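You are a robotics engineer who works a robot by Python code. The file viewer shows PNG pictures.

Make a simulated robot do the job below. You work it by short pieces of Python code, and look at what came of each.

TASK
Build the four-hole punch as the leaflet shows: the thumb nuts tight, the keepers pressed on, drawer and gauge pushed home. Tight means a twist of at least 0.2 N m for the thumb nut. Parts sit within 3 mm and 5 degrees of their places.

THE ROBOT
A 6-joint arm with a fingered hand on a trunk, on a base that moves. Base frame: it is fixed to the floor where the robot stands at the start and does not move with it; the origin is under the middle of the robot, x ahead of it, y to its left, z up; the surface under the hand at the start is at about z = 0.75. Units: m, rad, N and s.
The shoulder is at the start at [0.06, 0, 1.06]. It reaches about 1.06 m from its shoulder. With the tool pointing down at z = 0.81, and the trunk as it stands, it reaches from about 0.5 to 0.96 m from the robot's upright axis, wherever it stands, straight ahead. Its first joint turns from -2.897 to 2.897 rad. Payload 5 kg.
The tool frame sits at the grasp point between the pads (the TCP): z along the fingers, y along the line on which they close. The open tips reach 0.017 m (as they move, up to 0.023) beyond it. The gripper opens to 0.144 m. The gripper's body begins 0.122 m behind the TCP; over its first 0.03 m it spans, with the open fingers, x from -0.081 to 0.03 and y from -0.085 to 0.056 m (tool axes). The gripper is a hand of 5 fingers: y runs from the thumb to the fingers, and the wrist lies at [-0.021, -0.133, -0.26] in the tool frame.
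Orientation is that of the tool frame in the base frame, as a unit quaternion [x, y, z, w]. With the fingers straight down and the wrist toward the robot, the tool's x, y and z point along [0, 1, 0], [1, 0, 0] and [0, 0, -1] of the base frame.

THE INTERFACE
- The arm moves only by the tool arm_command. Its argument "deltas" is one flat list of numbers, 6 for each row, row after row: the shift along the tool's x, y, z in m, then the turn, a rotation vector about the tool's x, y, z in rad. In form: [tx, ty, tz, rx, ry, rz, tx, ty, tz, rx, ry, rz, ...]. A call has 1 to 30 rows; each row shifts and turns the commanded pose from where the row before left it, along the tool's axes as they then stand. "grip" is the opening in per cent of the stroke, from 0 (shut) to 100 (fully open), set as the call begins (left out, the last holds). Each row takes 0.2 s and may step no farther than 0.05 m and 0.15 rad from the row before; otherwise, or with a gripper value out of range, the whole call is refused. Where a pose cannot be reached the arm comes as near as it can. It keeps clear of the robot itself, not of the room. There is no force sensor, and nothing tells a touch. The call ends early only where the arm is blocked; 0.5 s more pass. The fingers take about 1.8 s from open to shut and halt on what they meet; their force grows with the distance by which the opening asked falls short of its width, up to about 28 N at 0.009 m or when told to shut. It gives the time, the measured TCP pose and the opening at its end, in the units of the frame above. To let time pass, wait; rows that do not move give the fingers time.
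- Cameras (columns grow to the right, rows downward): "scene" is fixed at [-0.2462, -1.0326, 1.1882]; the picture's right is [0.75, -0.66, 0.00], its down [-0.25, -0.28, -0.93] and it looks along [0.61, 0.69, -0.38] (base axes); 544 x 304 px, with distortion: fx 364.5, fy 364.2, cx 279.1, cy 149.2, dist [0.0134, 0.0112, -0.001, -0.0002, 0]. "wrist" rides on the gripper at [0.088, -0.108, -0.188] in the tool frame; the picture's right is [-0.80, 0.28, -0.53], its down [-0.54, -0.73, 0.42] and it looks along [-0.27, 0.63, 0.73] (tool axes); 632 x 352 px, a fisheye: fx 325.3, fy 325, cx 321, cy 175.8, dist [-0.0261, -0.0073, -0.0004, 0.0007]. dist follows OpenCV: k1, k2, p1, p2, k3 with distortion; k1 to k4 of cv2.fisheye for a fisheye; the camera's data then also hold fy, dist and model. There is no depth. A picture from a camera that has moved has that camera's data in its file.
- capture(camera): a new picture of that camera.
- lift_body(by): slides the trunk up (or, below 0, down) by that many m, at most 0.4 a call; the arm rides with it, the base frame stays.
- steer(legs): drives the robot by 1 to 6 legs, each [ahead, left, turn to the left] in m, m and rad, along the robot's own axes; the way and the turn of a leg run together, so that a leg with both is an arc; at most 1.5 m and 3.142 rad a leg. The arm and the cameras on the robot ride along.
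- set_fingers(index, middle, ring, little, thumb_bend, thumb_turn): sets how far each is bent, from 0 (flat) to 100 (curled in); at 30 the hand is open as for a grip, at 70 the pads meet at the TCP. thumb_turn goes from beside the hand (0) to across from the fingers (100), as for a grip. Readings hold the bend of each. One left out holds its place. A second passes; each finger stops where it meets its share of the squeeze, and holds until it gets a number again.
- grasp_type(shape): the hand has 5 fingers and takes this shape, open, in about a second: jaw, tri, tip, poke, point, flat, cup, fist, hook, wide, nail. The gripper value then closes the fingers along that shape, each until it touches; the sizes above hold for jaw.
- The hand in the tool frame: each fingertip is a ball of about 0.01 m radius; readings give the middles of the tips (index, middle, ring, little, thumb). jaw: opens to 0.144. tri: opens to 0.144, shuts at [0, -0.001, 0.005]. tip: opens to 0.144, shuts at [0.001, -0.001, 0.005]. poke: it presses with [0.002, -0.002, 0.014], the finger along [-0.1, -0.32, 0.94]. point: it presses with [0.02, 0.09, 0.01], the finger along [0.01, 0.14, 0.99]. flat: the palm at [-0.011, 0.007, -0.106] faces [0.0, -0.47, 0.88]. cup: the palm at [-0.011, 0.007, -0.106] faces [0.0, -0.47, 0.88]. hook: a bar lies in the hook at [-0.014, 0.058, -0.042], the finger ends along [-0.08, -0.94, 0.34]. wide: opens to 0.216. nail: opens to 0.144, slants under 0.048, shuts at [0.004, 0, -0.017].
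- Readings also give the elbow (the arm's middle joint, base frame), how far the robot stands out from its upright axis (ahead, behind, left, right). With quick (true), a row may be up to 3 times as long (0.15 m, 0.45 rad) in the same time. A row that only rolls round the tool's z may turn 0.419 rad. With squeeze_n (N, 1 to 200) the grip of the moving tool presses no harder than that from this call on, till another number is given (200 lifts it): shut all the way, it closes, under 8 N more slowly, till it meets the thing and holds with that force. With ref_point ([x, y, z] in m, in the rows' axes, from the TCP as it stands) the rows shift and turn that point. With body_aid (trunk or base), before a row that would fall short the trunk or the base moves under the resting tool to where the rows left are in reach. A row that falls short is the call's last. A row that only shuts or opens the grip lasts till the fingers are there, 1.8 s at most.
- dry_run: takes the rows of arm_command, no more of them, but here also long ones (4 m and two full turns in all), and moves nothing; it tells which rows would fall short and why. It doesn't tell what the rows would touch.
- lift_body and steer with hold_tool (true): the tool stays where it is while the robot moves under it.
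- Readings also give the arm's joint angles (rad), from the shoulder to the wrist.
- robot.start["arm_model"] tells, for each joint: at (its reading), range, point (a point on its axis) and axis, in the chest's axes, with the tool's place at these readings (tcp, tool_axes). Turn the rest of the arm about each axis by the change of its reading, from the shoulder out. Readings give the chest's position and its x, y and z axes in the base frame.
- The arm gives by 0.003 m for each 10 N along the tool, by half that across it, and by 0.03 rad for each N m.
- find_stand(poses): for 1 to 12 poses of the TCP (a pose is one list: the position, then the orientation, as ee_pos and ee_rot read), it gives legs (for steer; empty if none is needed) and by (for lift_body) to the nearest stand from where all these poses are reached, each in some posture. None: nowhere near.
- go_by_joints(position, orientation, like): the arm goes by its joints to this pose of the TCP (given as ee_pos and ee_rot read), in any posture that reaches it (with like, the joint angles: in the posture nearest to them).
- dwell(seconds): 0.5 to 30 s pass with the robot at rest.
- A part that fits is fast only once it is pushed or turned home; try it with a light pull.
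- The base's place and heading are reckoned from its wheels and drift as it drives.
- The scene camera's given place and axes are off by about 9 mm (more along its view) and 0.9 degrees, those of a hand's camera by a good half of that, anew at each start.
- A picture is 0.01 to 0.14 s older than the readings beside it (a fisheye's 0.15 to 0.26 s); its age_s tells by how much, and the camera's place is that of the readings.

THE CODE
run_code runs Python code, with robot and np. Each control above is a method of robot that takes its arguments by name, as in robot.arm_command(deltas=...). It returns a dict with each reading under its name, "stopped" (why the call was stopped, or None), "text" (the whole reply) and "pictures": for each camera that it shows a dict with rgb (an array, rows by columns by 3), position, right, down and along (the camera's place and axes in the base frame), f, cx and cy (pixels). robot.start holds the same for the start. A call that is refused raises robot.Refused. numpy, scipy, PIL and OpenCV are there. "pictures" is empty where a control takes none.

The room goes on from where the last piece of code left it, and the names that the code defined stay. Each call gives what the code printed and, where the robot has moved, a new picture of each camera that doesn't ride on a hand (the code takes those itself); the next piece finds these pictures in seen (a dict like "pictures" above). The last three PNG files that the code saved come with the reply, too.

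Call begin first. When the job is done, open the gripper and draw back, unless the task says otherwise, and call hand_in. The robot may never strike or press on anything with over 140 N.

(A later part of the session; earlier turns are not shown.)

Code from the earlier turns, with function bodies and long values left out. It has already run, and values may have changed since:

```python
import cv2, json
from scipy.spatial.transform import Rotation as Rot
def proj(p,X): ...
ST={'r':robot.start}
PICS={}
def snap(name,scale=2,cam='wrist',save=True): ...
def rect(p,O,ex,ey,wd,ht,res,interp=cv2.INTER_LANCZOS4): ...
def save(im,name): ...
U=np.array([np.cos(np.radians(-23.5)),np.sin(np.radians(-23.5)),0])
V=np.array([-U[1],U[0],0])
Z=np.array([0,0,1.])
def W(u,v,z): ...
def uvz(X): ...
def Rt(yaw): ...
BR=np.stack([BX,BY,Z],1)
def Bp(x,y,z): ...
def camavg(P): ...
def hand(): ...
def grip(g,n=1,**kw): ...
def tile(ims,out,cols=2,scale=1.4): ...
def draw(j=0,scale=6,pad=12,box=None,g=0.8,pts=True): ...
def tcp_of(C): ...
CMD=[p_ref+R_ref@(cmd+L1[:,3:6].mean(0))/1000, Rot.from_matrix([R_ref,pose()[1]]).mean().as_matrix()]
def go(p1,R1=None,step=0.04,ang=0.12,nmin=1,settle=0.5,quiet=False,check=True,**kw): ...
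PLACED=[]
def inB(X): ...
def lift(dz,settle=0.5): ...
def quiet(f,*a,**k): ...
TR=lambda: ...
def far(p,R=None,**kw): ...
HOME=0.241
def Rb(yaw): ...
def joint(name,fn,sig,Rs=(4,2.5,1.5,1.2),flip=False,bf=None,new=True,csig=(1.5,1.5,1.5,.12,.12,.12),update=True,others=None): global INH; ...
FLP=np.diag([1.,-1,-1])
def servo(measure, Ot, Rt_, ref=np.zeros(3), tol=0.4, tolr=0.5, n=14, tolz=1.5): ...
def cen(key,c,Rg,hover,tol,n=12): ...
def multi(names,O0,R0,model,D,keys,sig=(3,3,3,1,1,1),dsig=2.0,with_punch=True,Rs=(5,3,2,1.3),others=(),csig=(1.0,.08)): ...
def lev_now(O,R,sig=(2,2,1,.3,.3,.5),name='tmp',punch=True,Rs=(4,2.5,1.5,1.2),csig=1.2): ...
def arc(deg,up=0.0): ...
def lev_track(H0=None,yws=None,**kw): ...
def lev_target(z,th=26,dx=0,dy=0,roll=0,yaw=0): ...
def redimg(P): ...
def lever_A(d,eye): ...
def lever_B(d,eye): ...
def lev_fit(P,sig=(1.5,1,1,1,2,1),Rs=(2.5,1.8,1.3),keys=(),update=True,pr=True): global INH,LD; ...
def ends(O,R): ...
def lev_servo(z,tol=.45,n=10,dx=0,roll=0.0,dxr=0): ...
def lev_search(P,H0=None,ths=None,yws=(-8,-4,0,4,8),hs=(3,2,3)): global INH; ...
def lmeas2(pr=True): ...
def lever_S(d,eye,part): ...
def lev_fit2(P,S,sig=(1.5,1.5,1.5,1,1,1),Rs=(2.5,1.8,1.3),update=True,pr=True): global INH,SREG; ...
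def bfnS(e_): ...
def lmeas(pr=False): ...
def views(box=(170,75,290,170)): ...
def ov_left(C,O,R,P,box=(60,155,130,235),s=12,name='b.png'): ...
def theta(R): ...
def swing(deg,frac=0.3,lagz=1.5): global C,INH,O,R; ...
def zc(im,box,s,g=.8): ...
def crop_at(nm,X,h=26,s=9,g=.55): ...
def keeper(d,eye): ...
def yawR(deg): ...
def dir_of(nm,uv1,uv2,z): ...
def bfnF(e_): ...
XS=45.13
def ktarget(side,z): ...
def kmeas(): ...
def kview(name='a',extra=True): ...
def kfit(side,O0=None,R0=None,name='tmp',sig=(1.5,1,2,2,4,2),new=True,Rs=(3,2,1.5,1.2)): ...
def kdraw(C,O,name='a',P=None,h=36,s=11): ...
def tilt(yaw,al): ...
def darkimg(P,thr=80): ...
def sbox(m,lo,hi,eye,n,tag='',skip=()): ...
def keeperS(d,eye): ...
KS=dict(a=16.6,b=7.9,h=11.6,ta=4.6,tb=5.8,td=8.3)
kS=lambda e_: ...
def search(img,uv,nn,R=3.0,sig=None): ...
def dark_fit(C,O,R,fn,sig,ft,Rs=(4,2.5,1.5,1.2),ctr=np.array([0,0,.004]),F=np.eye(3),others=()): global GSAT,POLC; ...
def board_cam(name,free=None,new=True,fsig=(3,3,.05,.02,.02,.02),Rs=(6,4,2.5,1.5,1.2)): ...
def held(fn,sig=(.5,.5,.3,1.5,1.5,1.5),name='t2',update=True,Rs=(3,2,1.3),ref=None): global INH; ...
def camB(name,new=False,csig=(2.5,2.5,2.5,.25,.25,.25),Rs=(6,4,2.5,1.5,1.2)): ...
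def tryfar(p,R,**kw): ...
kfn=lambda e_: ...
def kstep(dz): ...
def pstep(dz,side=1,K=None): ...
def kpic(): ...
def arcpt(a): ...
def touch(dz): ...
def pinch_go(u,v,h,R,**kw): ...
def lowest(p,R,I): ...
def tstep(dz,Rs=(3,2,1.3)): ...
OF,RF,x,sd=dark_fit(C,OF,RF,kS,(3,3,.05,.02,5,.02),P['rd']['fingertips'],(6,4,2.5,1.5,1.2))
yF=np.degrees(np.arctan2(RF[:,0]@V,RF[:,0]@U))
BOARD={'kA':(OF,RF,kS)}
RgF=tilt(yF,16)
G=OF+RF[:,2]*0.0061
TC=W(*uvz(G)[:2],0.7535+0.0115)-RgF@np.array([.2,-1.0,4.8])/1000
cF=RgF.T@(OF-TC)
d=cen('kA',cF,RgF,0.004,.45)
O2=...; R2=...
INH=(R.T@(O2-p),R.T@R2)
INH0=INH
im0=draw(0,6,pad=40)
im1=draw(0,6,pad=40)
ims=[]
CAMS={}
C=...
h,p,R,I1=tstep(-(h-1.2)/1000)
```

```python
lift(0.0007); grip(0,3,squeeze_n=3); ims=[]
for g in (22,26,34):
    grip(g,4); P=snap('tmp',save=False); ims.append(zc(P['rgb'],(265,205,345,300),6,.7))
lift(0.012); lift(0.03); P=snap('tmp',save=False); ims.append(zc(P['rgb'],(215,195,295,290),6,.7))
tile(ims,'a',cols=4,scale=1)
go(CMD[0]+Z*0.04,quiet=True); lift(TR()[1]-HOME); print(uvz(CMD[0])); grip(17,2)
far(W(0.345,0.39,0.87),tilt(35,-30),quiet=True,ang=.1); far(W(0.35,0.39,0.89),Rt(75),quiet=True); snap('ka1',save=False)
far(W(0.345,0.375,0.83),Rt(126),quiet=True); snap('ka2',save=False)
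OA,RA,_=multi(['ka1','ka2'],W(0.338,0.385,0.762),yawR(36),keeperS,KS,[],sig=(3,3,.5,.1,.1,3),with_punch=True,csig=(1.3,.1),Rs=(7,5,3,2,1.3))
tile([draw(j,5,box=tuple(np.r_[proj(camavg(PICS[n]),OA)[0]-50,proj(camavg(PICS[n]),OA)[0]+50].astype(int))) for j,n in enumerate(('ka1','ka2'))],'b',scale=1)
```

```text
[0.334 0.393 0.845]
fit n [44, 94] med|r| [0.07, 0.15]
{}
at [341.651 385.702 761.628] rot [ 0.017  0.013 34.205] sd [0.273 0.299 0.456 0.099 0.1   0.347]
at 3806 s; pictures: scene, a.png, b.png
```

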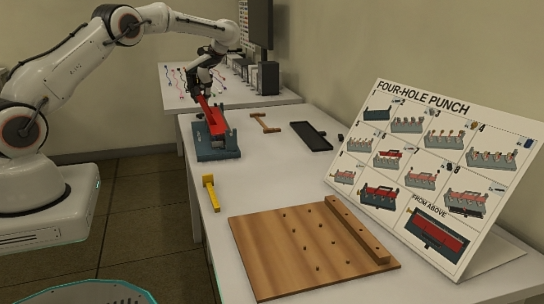

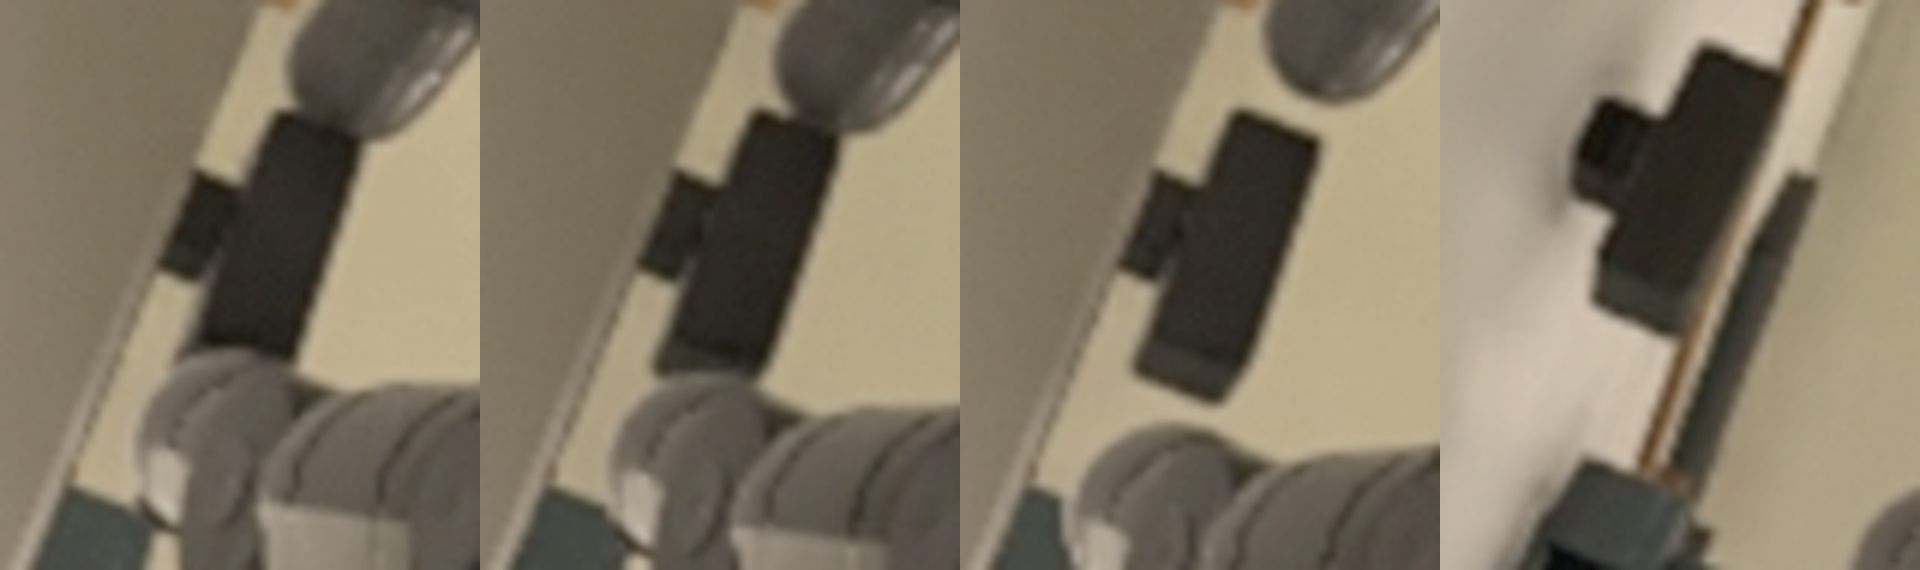

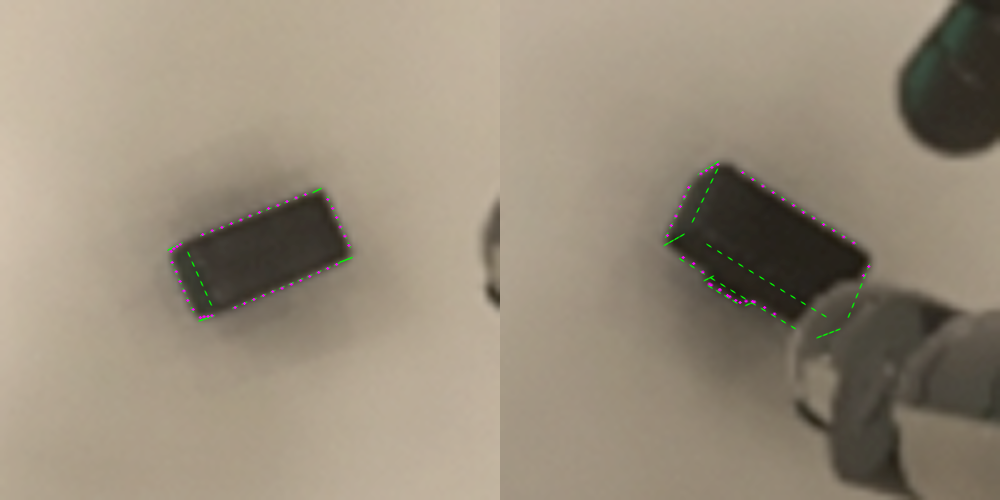

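```python
def pick_keeper(O,yaw_tool,cK=np.array([0.7,-0.4,10.0])):
    global INH,BOARD
    Rg=Rt(yaw_tool); BOARD={'kA':(W(*uvz(O)[:2],0.7620),Rg@FLP,kS)}; O=BOARD['kA'][0]
    far(O-Rg@cK/1000+Z*0.03,Rg,quiet=True)
    d=quiet(cen,'kA',cK/1000,Rg,0.022,0.8); lift(d[2]-0.022+0.0045); d=quiet(cen,'kA',cK/1000,Rg,0.004,.5); print(d*1000); lift(d[2]*.6-0.004)
    C,O2,R2=board_cam('t2','kA'); p,R=tcp_of(C); print('before',R.T@(O2-p)*1000); INH=(R.T@(O2-p),R.T@R2); im0=draw(0,6,pad=40)
    assert np.hypot(*(INH[0][:2]*1000-cK[:2]))<1.5
    grip(0,1,squeeze_n=6); grip(0,3); hand(); grip(0,2,squeeze_n=11); lift(0.004); lift(0.02); hand()
    held(kS,sig=(.7,.4,1,1.5,2,1.5),ref=FLP); tile([im0,draw(0,6,pad=40)],'a',scale=1)
pick_keeper(OA,124.2)
```

```text
[ 0.494  0.048 -0.056]
fit n [38] med|r| [0.22]
obj [ 1.219 -0.123 -0.004]
before [ 0.689 -0.157  9.604]
tip 0.0104 [67.0, 100.0, 100.0, 100.0, 66.0, 100.0] [[1.1, 14.1, 5.9], [-12.0, -4.2, -82.4], [-36.3, -6.8, -91.8], [-52.8, -7.4, -100.1], [-0.6, -18.9, 4.4]]
tip 0.0107 [67.0, 100.0, 100.0, 100.0, 66.0, 100.0] [[0.8, 13.4, 6.5], [-12.6, -2.7, -83.7], [-35.0, -6.9, -93.1], [-52.8, -7.4, -100.1], [-1.1, -18.3, 3.5]]
in tool [ 0.111 -0.626 11.096] rot [-0.9 -0.5  1.2] sd [0.3 0.3 0.5 1.3 1.2 0.7] n 24 0.18
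at 3817 s; pictures: scene, a.png
```

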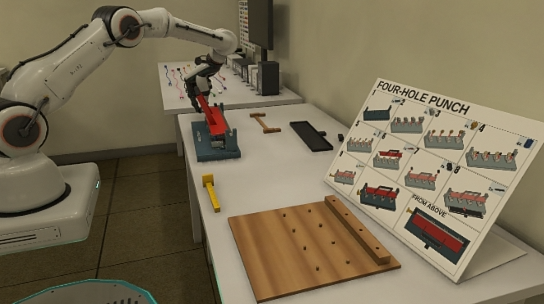

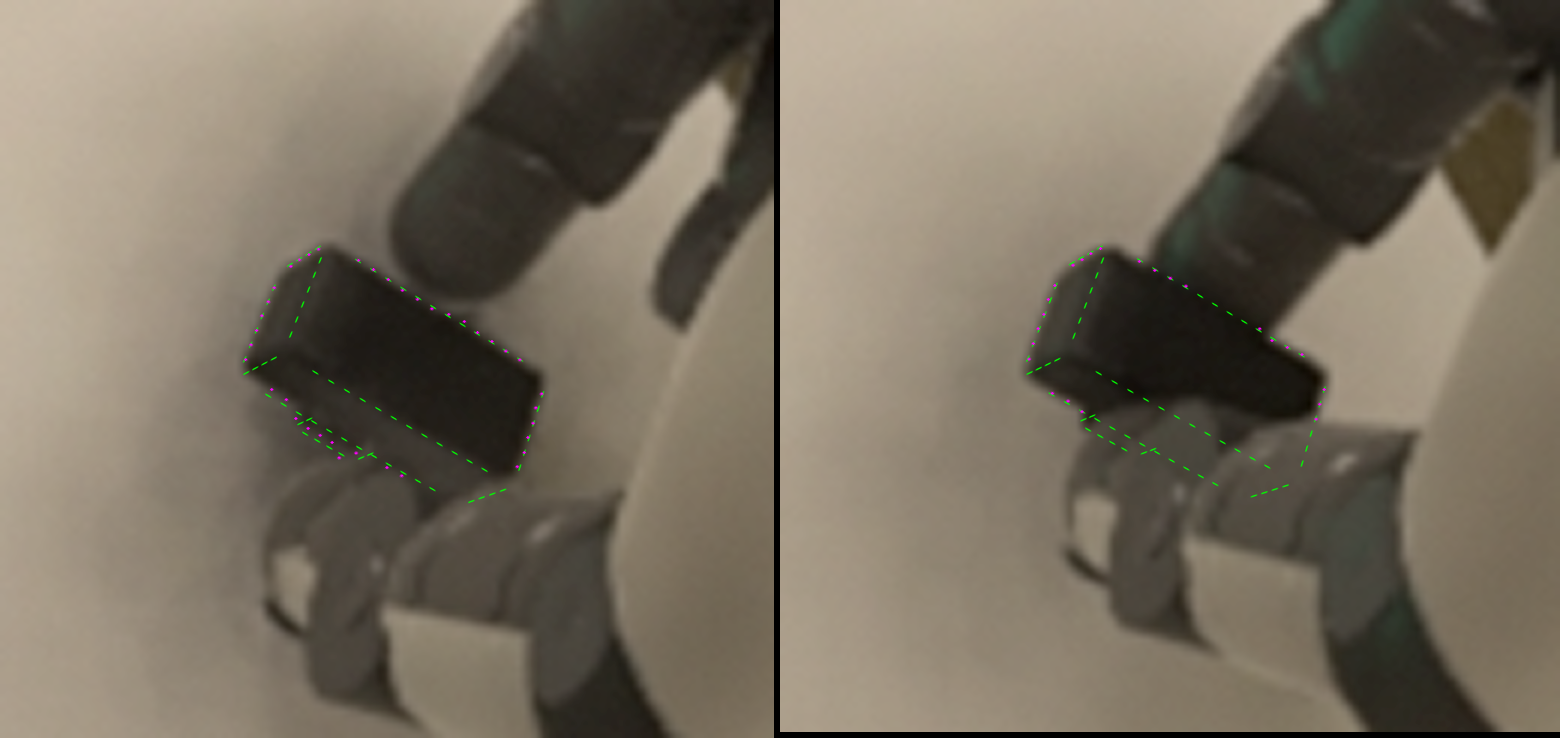

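```python
INH=(np.array([0.4,-0.9,10.3])/1000,FLP.copy())
go(CMD[0]+Z*0.10,quiet=True); lift(TR()[1]-HOME); print(uvz(CMD[0]))
far(Bp(45.1,215,125),Rb(90),quiet=True,ang=.08)
held(kS,sig=(.7,.7,.1,1.5,2,1.5),ref=FLP); INH=(INH[0],FLP.copy())
far(Bp(45.1,152.65,105),Rb(90),quiet=True)
Ot,Rt_=Bp(45.0,152.65,68+8.3+3.5),Rb(90)@FLP
C,O,R=quiet(servo,kmeas,Ot,Rt_,tol=.45,tolr=.6,n=8); held(kS,sig=(.7,.5,.1,1,2,1.5),ref=FLP); INH=(INH[0],FLP.copy())
C,O,R=servo(kmeas,Ot,Rt_,tol=.35,tolr=.6,n=8); print(inB(O))
SK=[]
def kstep(dz):
    if dz: lift(dz)
    C=quiet(joint,'tmp',None,None); p,R=tcp_of(C); I1=quiet(held,kS,sig=(.8,.3,1.5,1.5,4,1.5),update=False)
    print('tcp z %.1f'%inB(p)[2],'keeper',inB(p+R@I1[0]).round(1),'in tool',(I1[0]*1000).round(1),np.degrees(Rot.from_matrix(I1[1]@FLP.T).as_rotvec()).round(1),'lag',(BR.T@(p-CMD[0])*1000).round(1),(np.array(ST['r']['fingertips'])[[0,4]]*1000).ravel())
    S=snap('sc',cam='scene',save=False); SK.append(S['rgb'])
    return np.vstack([zc(PICS['tmp']['rgb'],(265,210,345,290),4,.6),zc(S['rgb'],(209,92,229,110),16,.7)])
ims=[kstep(dz) for dz in (0,-.004,-.002,-.0015,-.001,-.001)]
tile(ims,'a',cols=6,scale=1)
```

```text
[0.343 0.387 0.894]
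in tool [ 0.392 -1.293 10.315] rot [-0.1 -0.8  1.3] sd [0.1 0.2 0.1 1.3 1.2 0.7] n 25 0.19
go err [-1.   0.1  4.1] [-0.11  0.03  0.12]
in tool [ 0.325 -1.419 10.323] rot [ 0.2 -0.4  1.6] sd [0.1 0.2 0.1 0.9 1.2 0.8] n 17 0.13
 servo err [0.07 0.43 0.42] [-0.02 -0.13  0.08]
go err [ 1.6 -0.6 -3.1] [-0.03  0.01  0.04]
 servo err [-0.1   0.31 -0.24] [-0.04 -0.09  0.05]
[ 45.102 152.34   80.041]
tcp z 90.4 keeper [ 45.2 152.4  79.9] in tool [ 0.2 -1.4 10.5] [ 0.5  0.4 -1.6] lag [ 0.5  0.2 -3.7] [  0.8  13.4   6.5  -1.1 -18.3   3.5]
tcp z 86.0 keeper [ 44.9 152.6  75.5] in tool [ 0.7 -1.4 10.5] [ 0.4  0.9 -0.3] lag [ 0.7  0.5 -4.1] [  0.8  13.4   6.5   0.8 -18.4   3.8]
tcp z 84.6 keeper [ 45.  152.6  74. ] in tool [ 0.7 -1.4 10.5] [ 0.3  0.7 -0.3] lag [ 0.7  0.5 -3.5] [  0.8  13.4   6.5   0.8 -18.4   3.8]
tcp z 82.8 keeper [ 44.9 152.1  72.4] in tool [ 0.5 -1.4 10.4] [ 0.3  0.9 -0.6] lag [ 0.6 -0.1 -3.7] [  0.8  13.4   6.5   0.8 -18.4   3.8]
tcp z 81.7 keeper [ 44.9 152.4  71.5] in tool [ 0.4 -1.4 10.2] [ 0.3 -1.2 -1.8] lag [ 0.4  0.2 -3.9] [  1.7  12.4   5.1   0.7 -16.9   4. ]
tcp z 80.6 keeper [ 45.5 152.3  70.4] in tool [ 0.3 -1.4 10.2] [ 0.4 -1.  -1.5] lag [ 0.9  0.1 -3.9] [  1.7  12.4   5.1   0.7 -16.9   4. ]
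at 3837 s; pictures: scene, a.png
```

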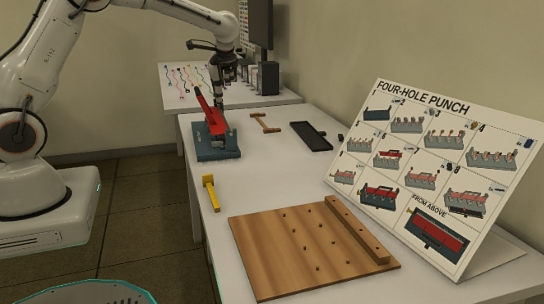

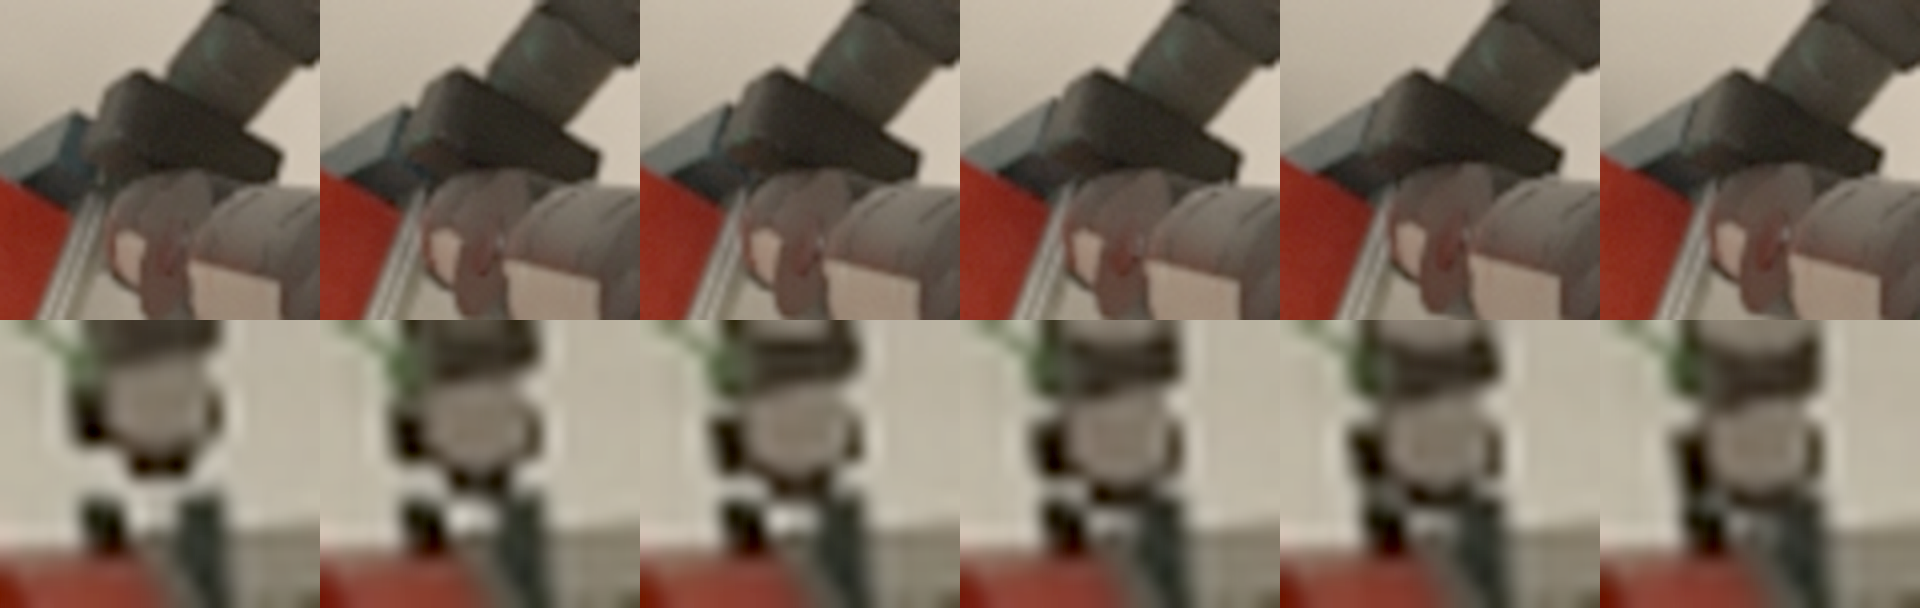

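```python
ims=[kstep(dz) for dz in (-.001,-.001,-.001,-.001,-.001,-.001)]
tile(ims,'a',cols=6,scale=1)
def gapval(im): return im[101:105,213:216].astype(float).mean()
print([round(gapval(s),1) for s in SK],'seated before:',round(gapval(PICS['sk0']['rgb']),1))
```

```text
tcp z 80.5 keeper [ 45.4 152.5  70.4] in tool [ 0.2 -1.4 10.1] [ 0.3 -1.2 -1.8] lag [ 0.7  0.4 -3.1] [  1.7  12.4   5.1   0.7 -16.9   4. ]
tcp z 79.0 keeper [ 45.4 152.8  68.9] in tool [ 0.1 -1.4 10.2] [ 0.1 -2.4 -1.6] lag [ 0.6  0.7 -3.5] [  1.7  12.4   5.1   0.7 -16.9   4. ]
tcp z 78.4 keeper [ 45.6 152.7  68.1] in tool [ 0.3 -1.4 10.3] [ 0.4 -0.9 -1.8] lag [ 0.9  0.5 -3.1] [  1.7  12.4   5.1   0.7 -16.9   4. ]
tcp z 77.2 keeper [ 45.6 152.9  67.2] in tool [ 0.3 -1.4 10.1] [ 0.3 -0.7 -1.5] lag [ 0.9  0.8 -3.3] [  1.7  12.4   5.1   0.7 -16.9   4. ]
tcp z 76.9 keeper [ 45.7 152.7  67.1] in tool [ 0.1 -1.4  9.8] [ 0.1 -0.4 -1.3] lag [ 0.9  0.6 -2.7] [  1.7  12.4   5.1  -0.2 -15.8   3.8]
tcp z 76.9 keeper [ 46.  153.2  67.5] in tool [ 0.1 -1.3  9.5] [ 0.4  0.4 -1.5] lag [ 1.2  1.  -1.6] [  1.7  12.4   5.1  -0.2 -15.8   3.8]
[np.float64(111.8), np.float64(105.0), np.float64(89.4), np.float64(77.3), np.float64(62.7), np.float64(58.0), np.float64(54.9), np.float64(50.5), np.float64(50.5), np.float64(51.0), np.float64(49.6), np.float64(52.2)] seated before: 56.1
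at 3843 s; pictures: scene, a.png
```

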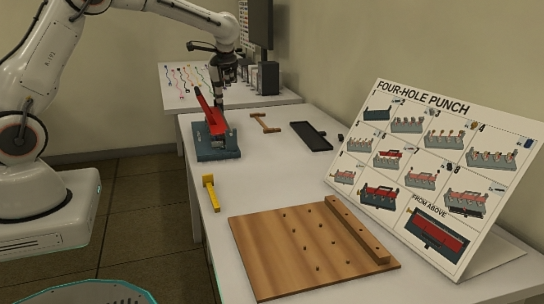

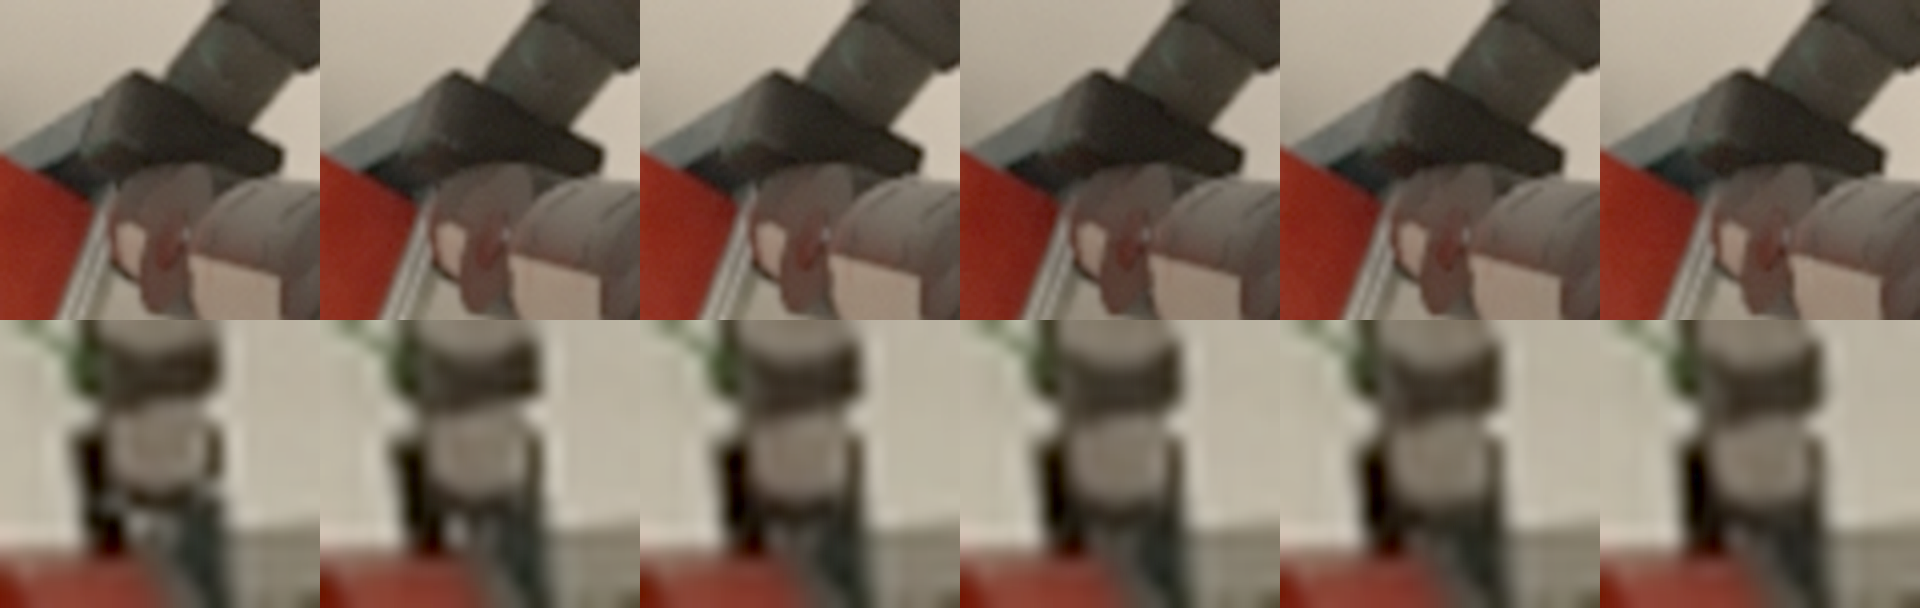

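```python
ims=[kstep(dz) for dz in (.001,.001,.001,.001,.001,.001)]
tile(ims,'a',cols=6,scale=1)
```

```text
tcp z 77.0 keeper [ 45.9 153.1  67.6] in tool [ 0.1 -1.3  9.5] [ 0.5  0.1 -1.7] lag [ 1.1  0.9 -2.5] [  1.7  12.4   5.1  -0.2 -15.8   3.8]
tcp z 77.4 keeper [ 45.9 153.   67.8] in tool [ 0.2 -1.3  9.5] [ 0.6  0.3 -1.6] lag [ 1.1  0.8 -3.2] [  1.7  12.4   5.1   0.7 -16.7   3.4]
tcp z 77.5 keeper [ 45.8 152.9  68.1] in tool [ 0.2 -1.3  9.4] [ 0.4 -0.1 -1.5] lag [ 1.1  0.7 -4. ] [  1.7  12.4   5.1   0.7 -16.7   3.4]
tcp z 77.8 keeper [ 45.7 152.7  68.3] in tool [ 0.2 -1.3  9.4] [ 0.4 -0.3 -1.6] lag [ 1.   0.5 -4.8] [  1.7  12.4   5.1   0.7 -16.7   3.4]
tcp z 77.7 keeper [ 45.8 152.9  67.9] in tool [ 0.2 -1.3  9.8] [ 0.5  0.5 -1.7] lag [ 1.   0.7 -5.9] [  1.7  12.4   5.1   0.7 -16.7   3.4]
tcp z 78.0 keeper [ 45.6 152.6  68.3] in tool [ 0.3 -1.3  9.7] [ 0.7  0.4 -1.8] lag [ 1.   0.4 -6.6] [  1.   13.3   5.5   0.7 -16.7   3.4]
at 3849 s; pictures: scene, a.png
```

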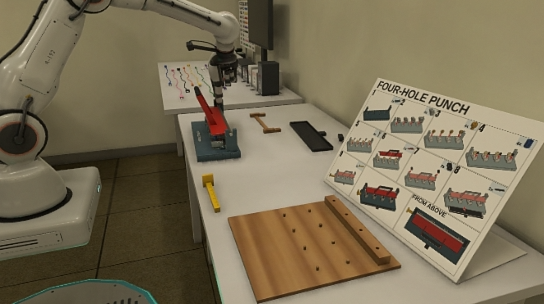

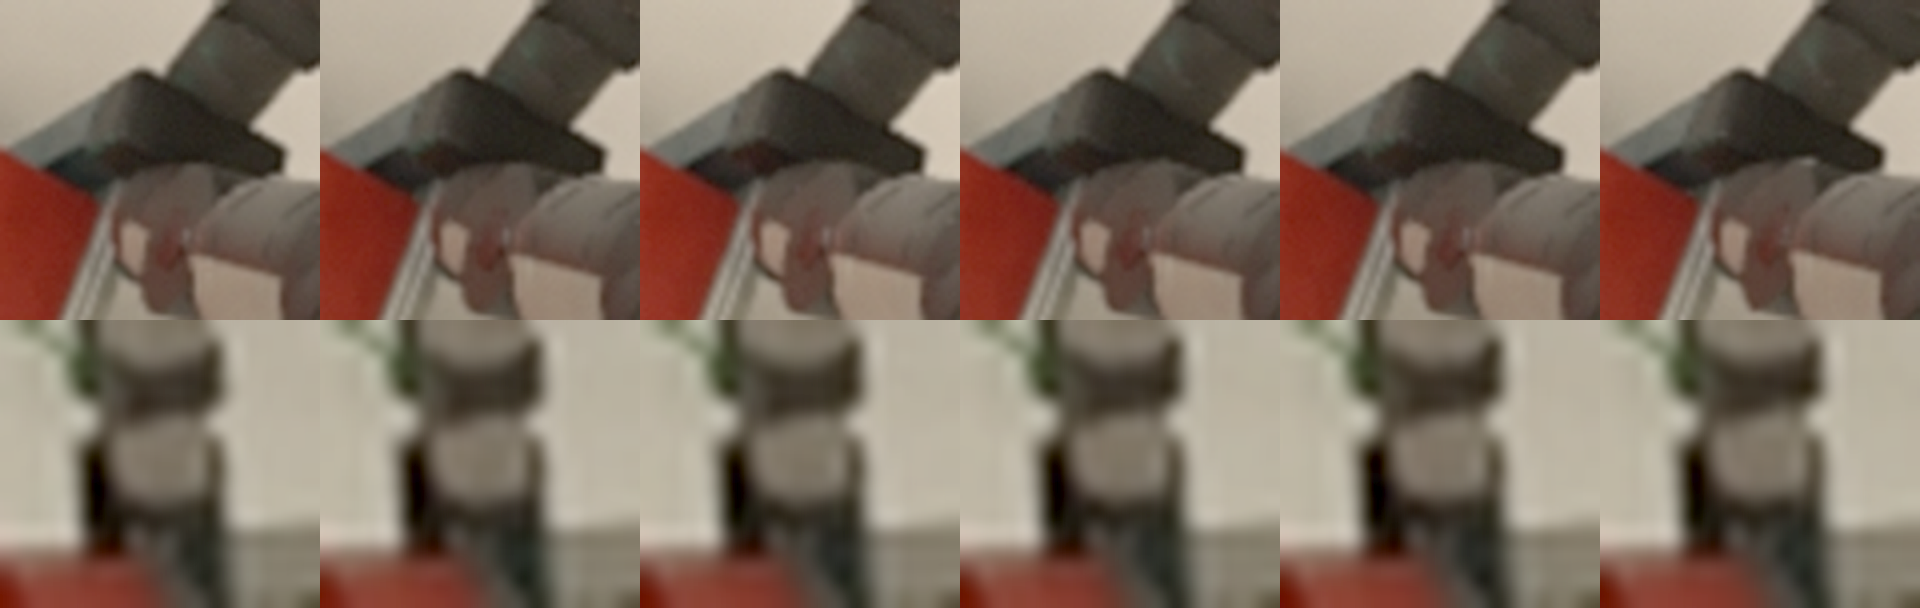

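```python
ims=[kstep(dz) for dz in (-.002,-.002,-.0015)]
ims.append(kstep(.0018))
grip(0,3,squeeze_n=4); 
for g in (9,13): grip(g,4)
ims.append(kstep(0)); grip(22,3); lift(0.012); lift(0.02)
S=snap('sk2',cam='scene',save=False)
C,O,R=kfit(1,Bp(XS,152.65,68),BR); PICS['kL2']=PICS['tmp']; kdraw(C,O,'b'); KL=(O,R)
ims.append(np.vstack([zc(PICS['sk0']['rgb'],(209,92,229,110),16,.7),zc(S['rgb'],(209,92,229,110),16,.7)]))
tile(ims,'a',cols=6,scale=1)
```

```text
tcp z 78.0 keeper [ 45.8 152.7  68.4] in tool [ 0.3 -1.3  9.6] [ 0.3 -0.1 -1.4] lag [ 1.2  0.5 -4.5] [  2.1  12.3   4.6   0.9 -17.    4.5]
tcp z 77.4 keeper [ 45.8 152.9  68. ] in tool [ 0.3 -1.3  9.4] [ 0.4  0.1 -1.5] lag [ 1.2  0.6 -3.2] [  2.1  12.3   4.6   0.9 -17.    4.5]
tcp z 77.2 keeper [ 45.7 152.8  68.2] in tool [ 0.4 -1.3  9. ] [ 0.6  0.2 -1.8] lag [ 1.2  0.5 -1.9] [  2.1  12.3   4.6   0.9 -17.    4.5]
tcp z 77.5 keeper [ 45.8 152.8  68. ] in tool [ 0.3 -1.3  9.5] [ 0.5 -0.1 -1.5] lag [ 1.2  0.6 -3.3] [  2.1  12.3   4.6   0.9 -17.    4.5]
tcp z 76.7 keeper [ 45.8 153.   67.6] in tool [-0.1 -1.3  9.1] [ 0.3  0.  -1.6] lag [ 0.8  0.8 -4.1] [  1.1  18.8   6.   -0.4 -21.4   3.8]
keeper [ 45.381 152.661  68.518] [ 0.3 -1.3  1.4] sd [0.48 0.51 1.05 0.99 0.96 0.56] | tcp [ 45.229 154.247 108.767] lag [ 0.32  0.74 -4.09]
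at 3861 s; pictures: scene, b.png, a.png
```

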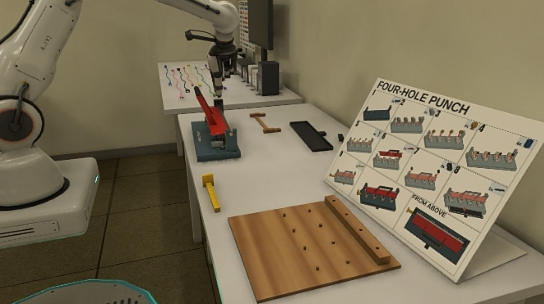

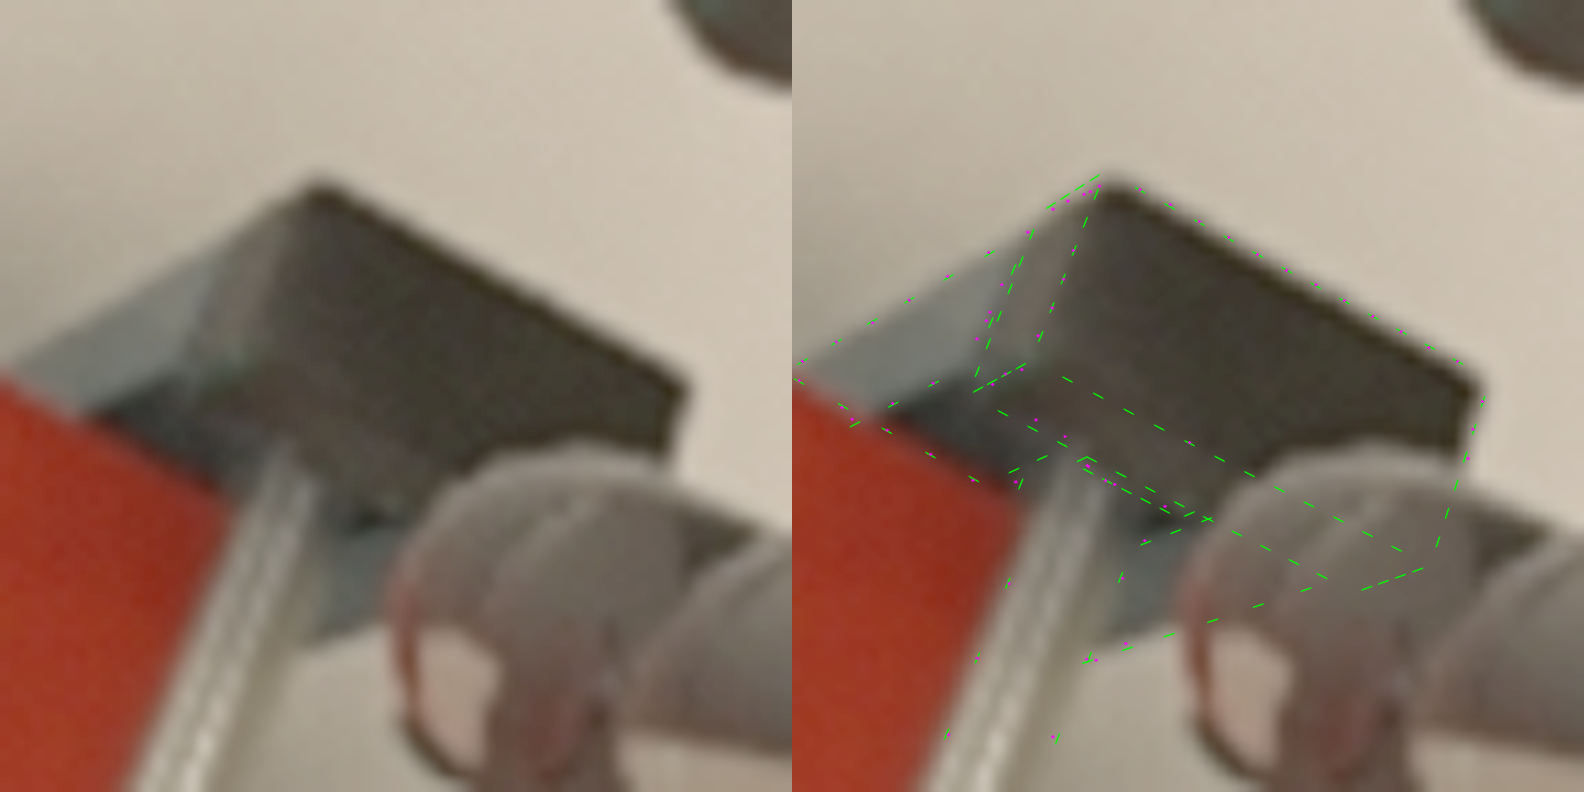

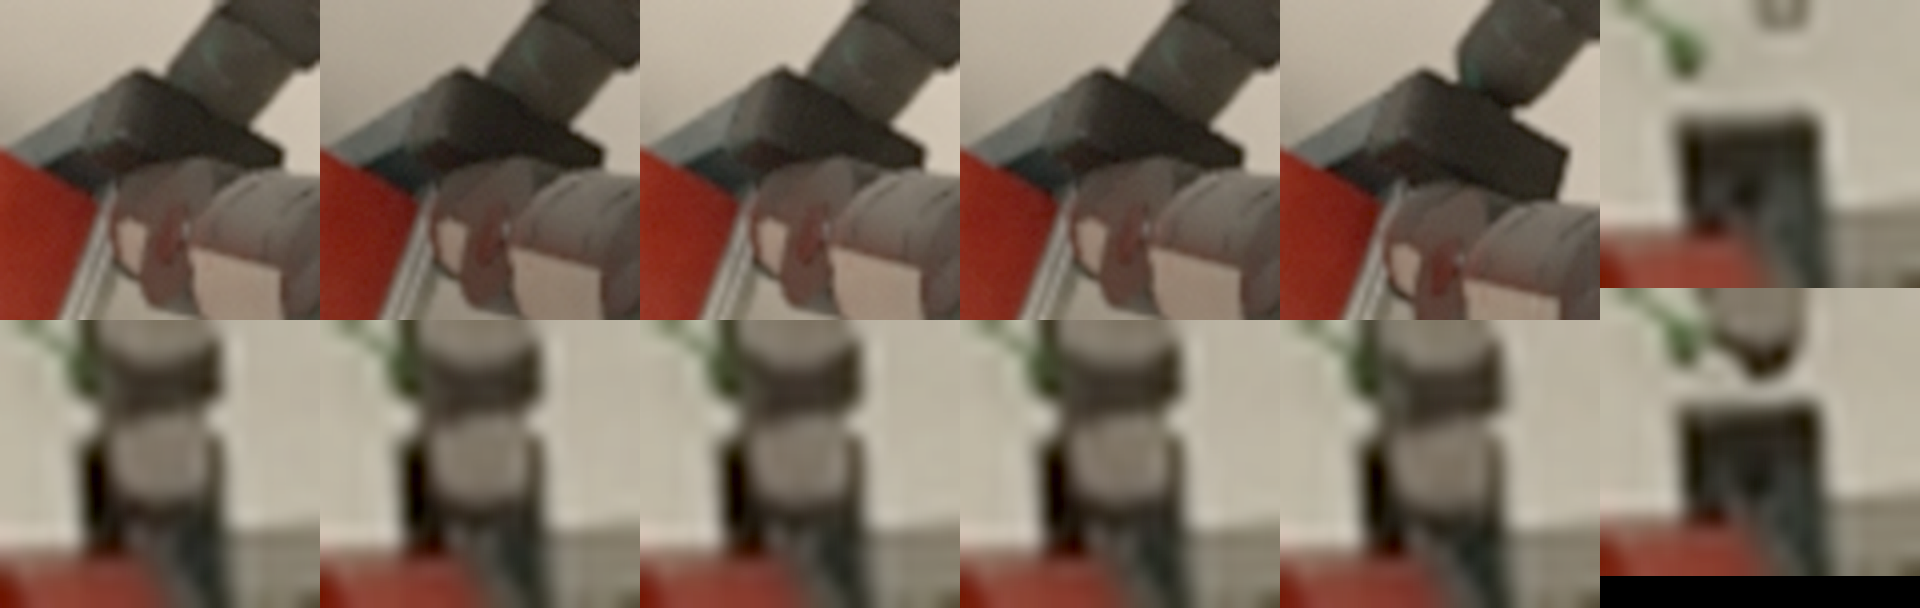

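```python
PLACED.append((Bp(45.3,152.65,67.8),BR,kS))
go(CMD[0]+Z*0.05,quiet=True)
ims=[]
for n in ('kv1','kv3'):
    Q=camavg(PICS[n]); im=rect(Q,W(0.76,0.26,0.765),-V,-U,0.38,0.15,0.0002); ims.append((255*np.clip(im/150.,0,1)**.6).astype(np.uint8))
tile(ims,'a',cols=1,scale=1)
C=CAMS['gs5']; Q=dict(C); Q['rgb']=PICS['gs5']['rgb']; im1=rect(Q,Bp(-60.2,175,8),-BR[:,1],-BR[:,2],0.18,0.036,0.0001)
Q=dict(camB('lp0')); im2=rect(Q,Bp(-60.2,175,8),-BR[:,1],-BR[:,2],0.36,0.036,0.0002)
Q=dict(CAMS['gs1']); im3=rect(Q,Bp(-70,165.4,8),BR[:,0],-BR[:,2],0.15,0.036,0.0001)
Q=dict(CAMS['gs5']); im4=rect(Q,Bp(-70,165.4,8),BR[:,0],-BR[:,2],0.15,0.036,0.0001)
tile([(255*np.clip(i/130.,0,1)**.6).astype(np.uint8) for i in (im1,im2,im3,im4)],'b',cols=1,scale=1)
```

```text
go err [-0.3 -0.6 -4.2] [-0.03  0.01  0.04]
at 3862 s; pictures: scene, a.png, b.png
```

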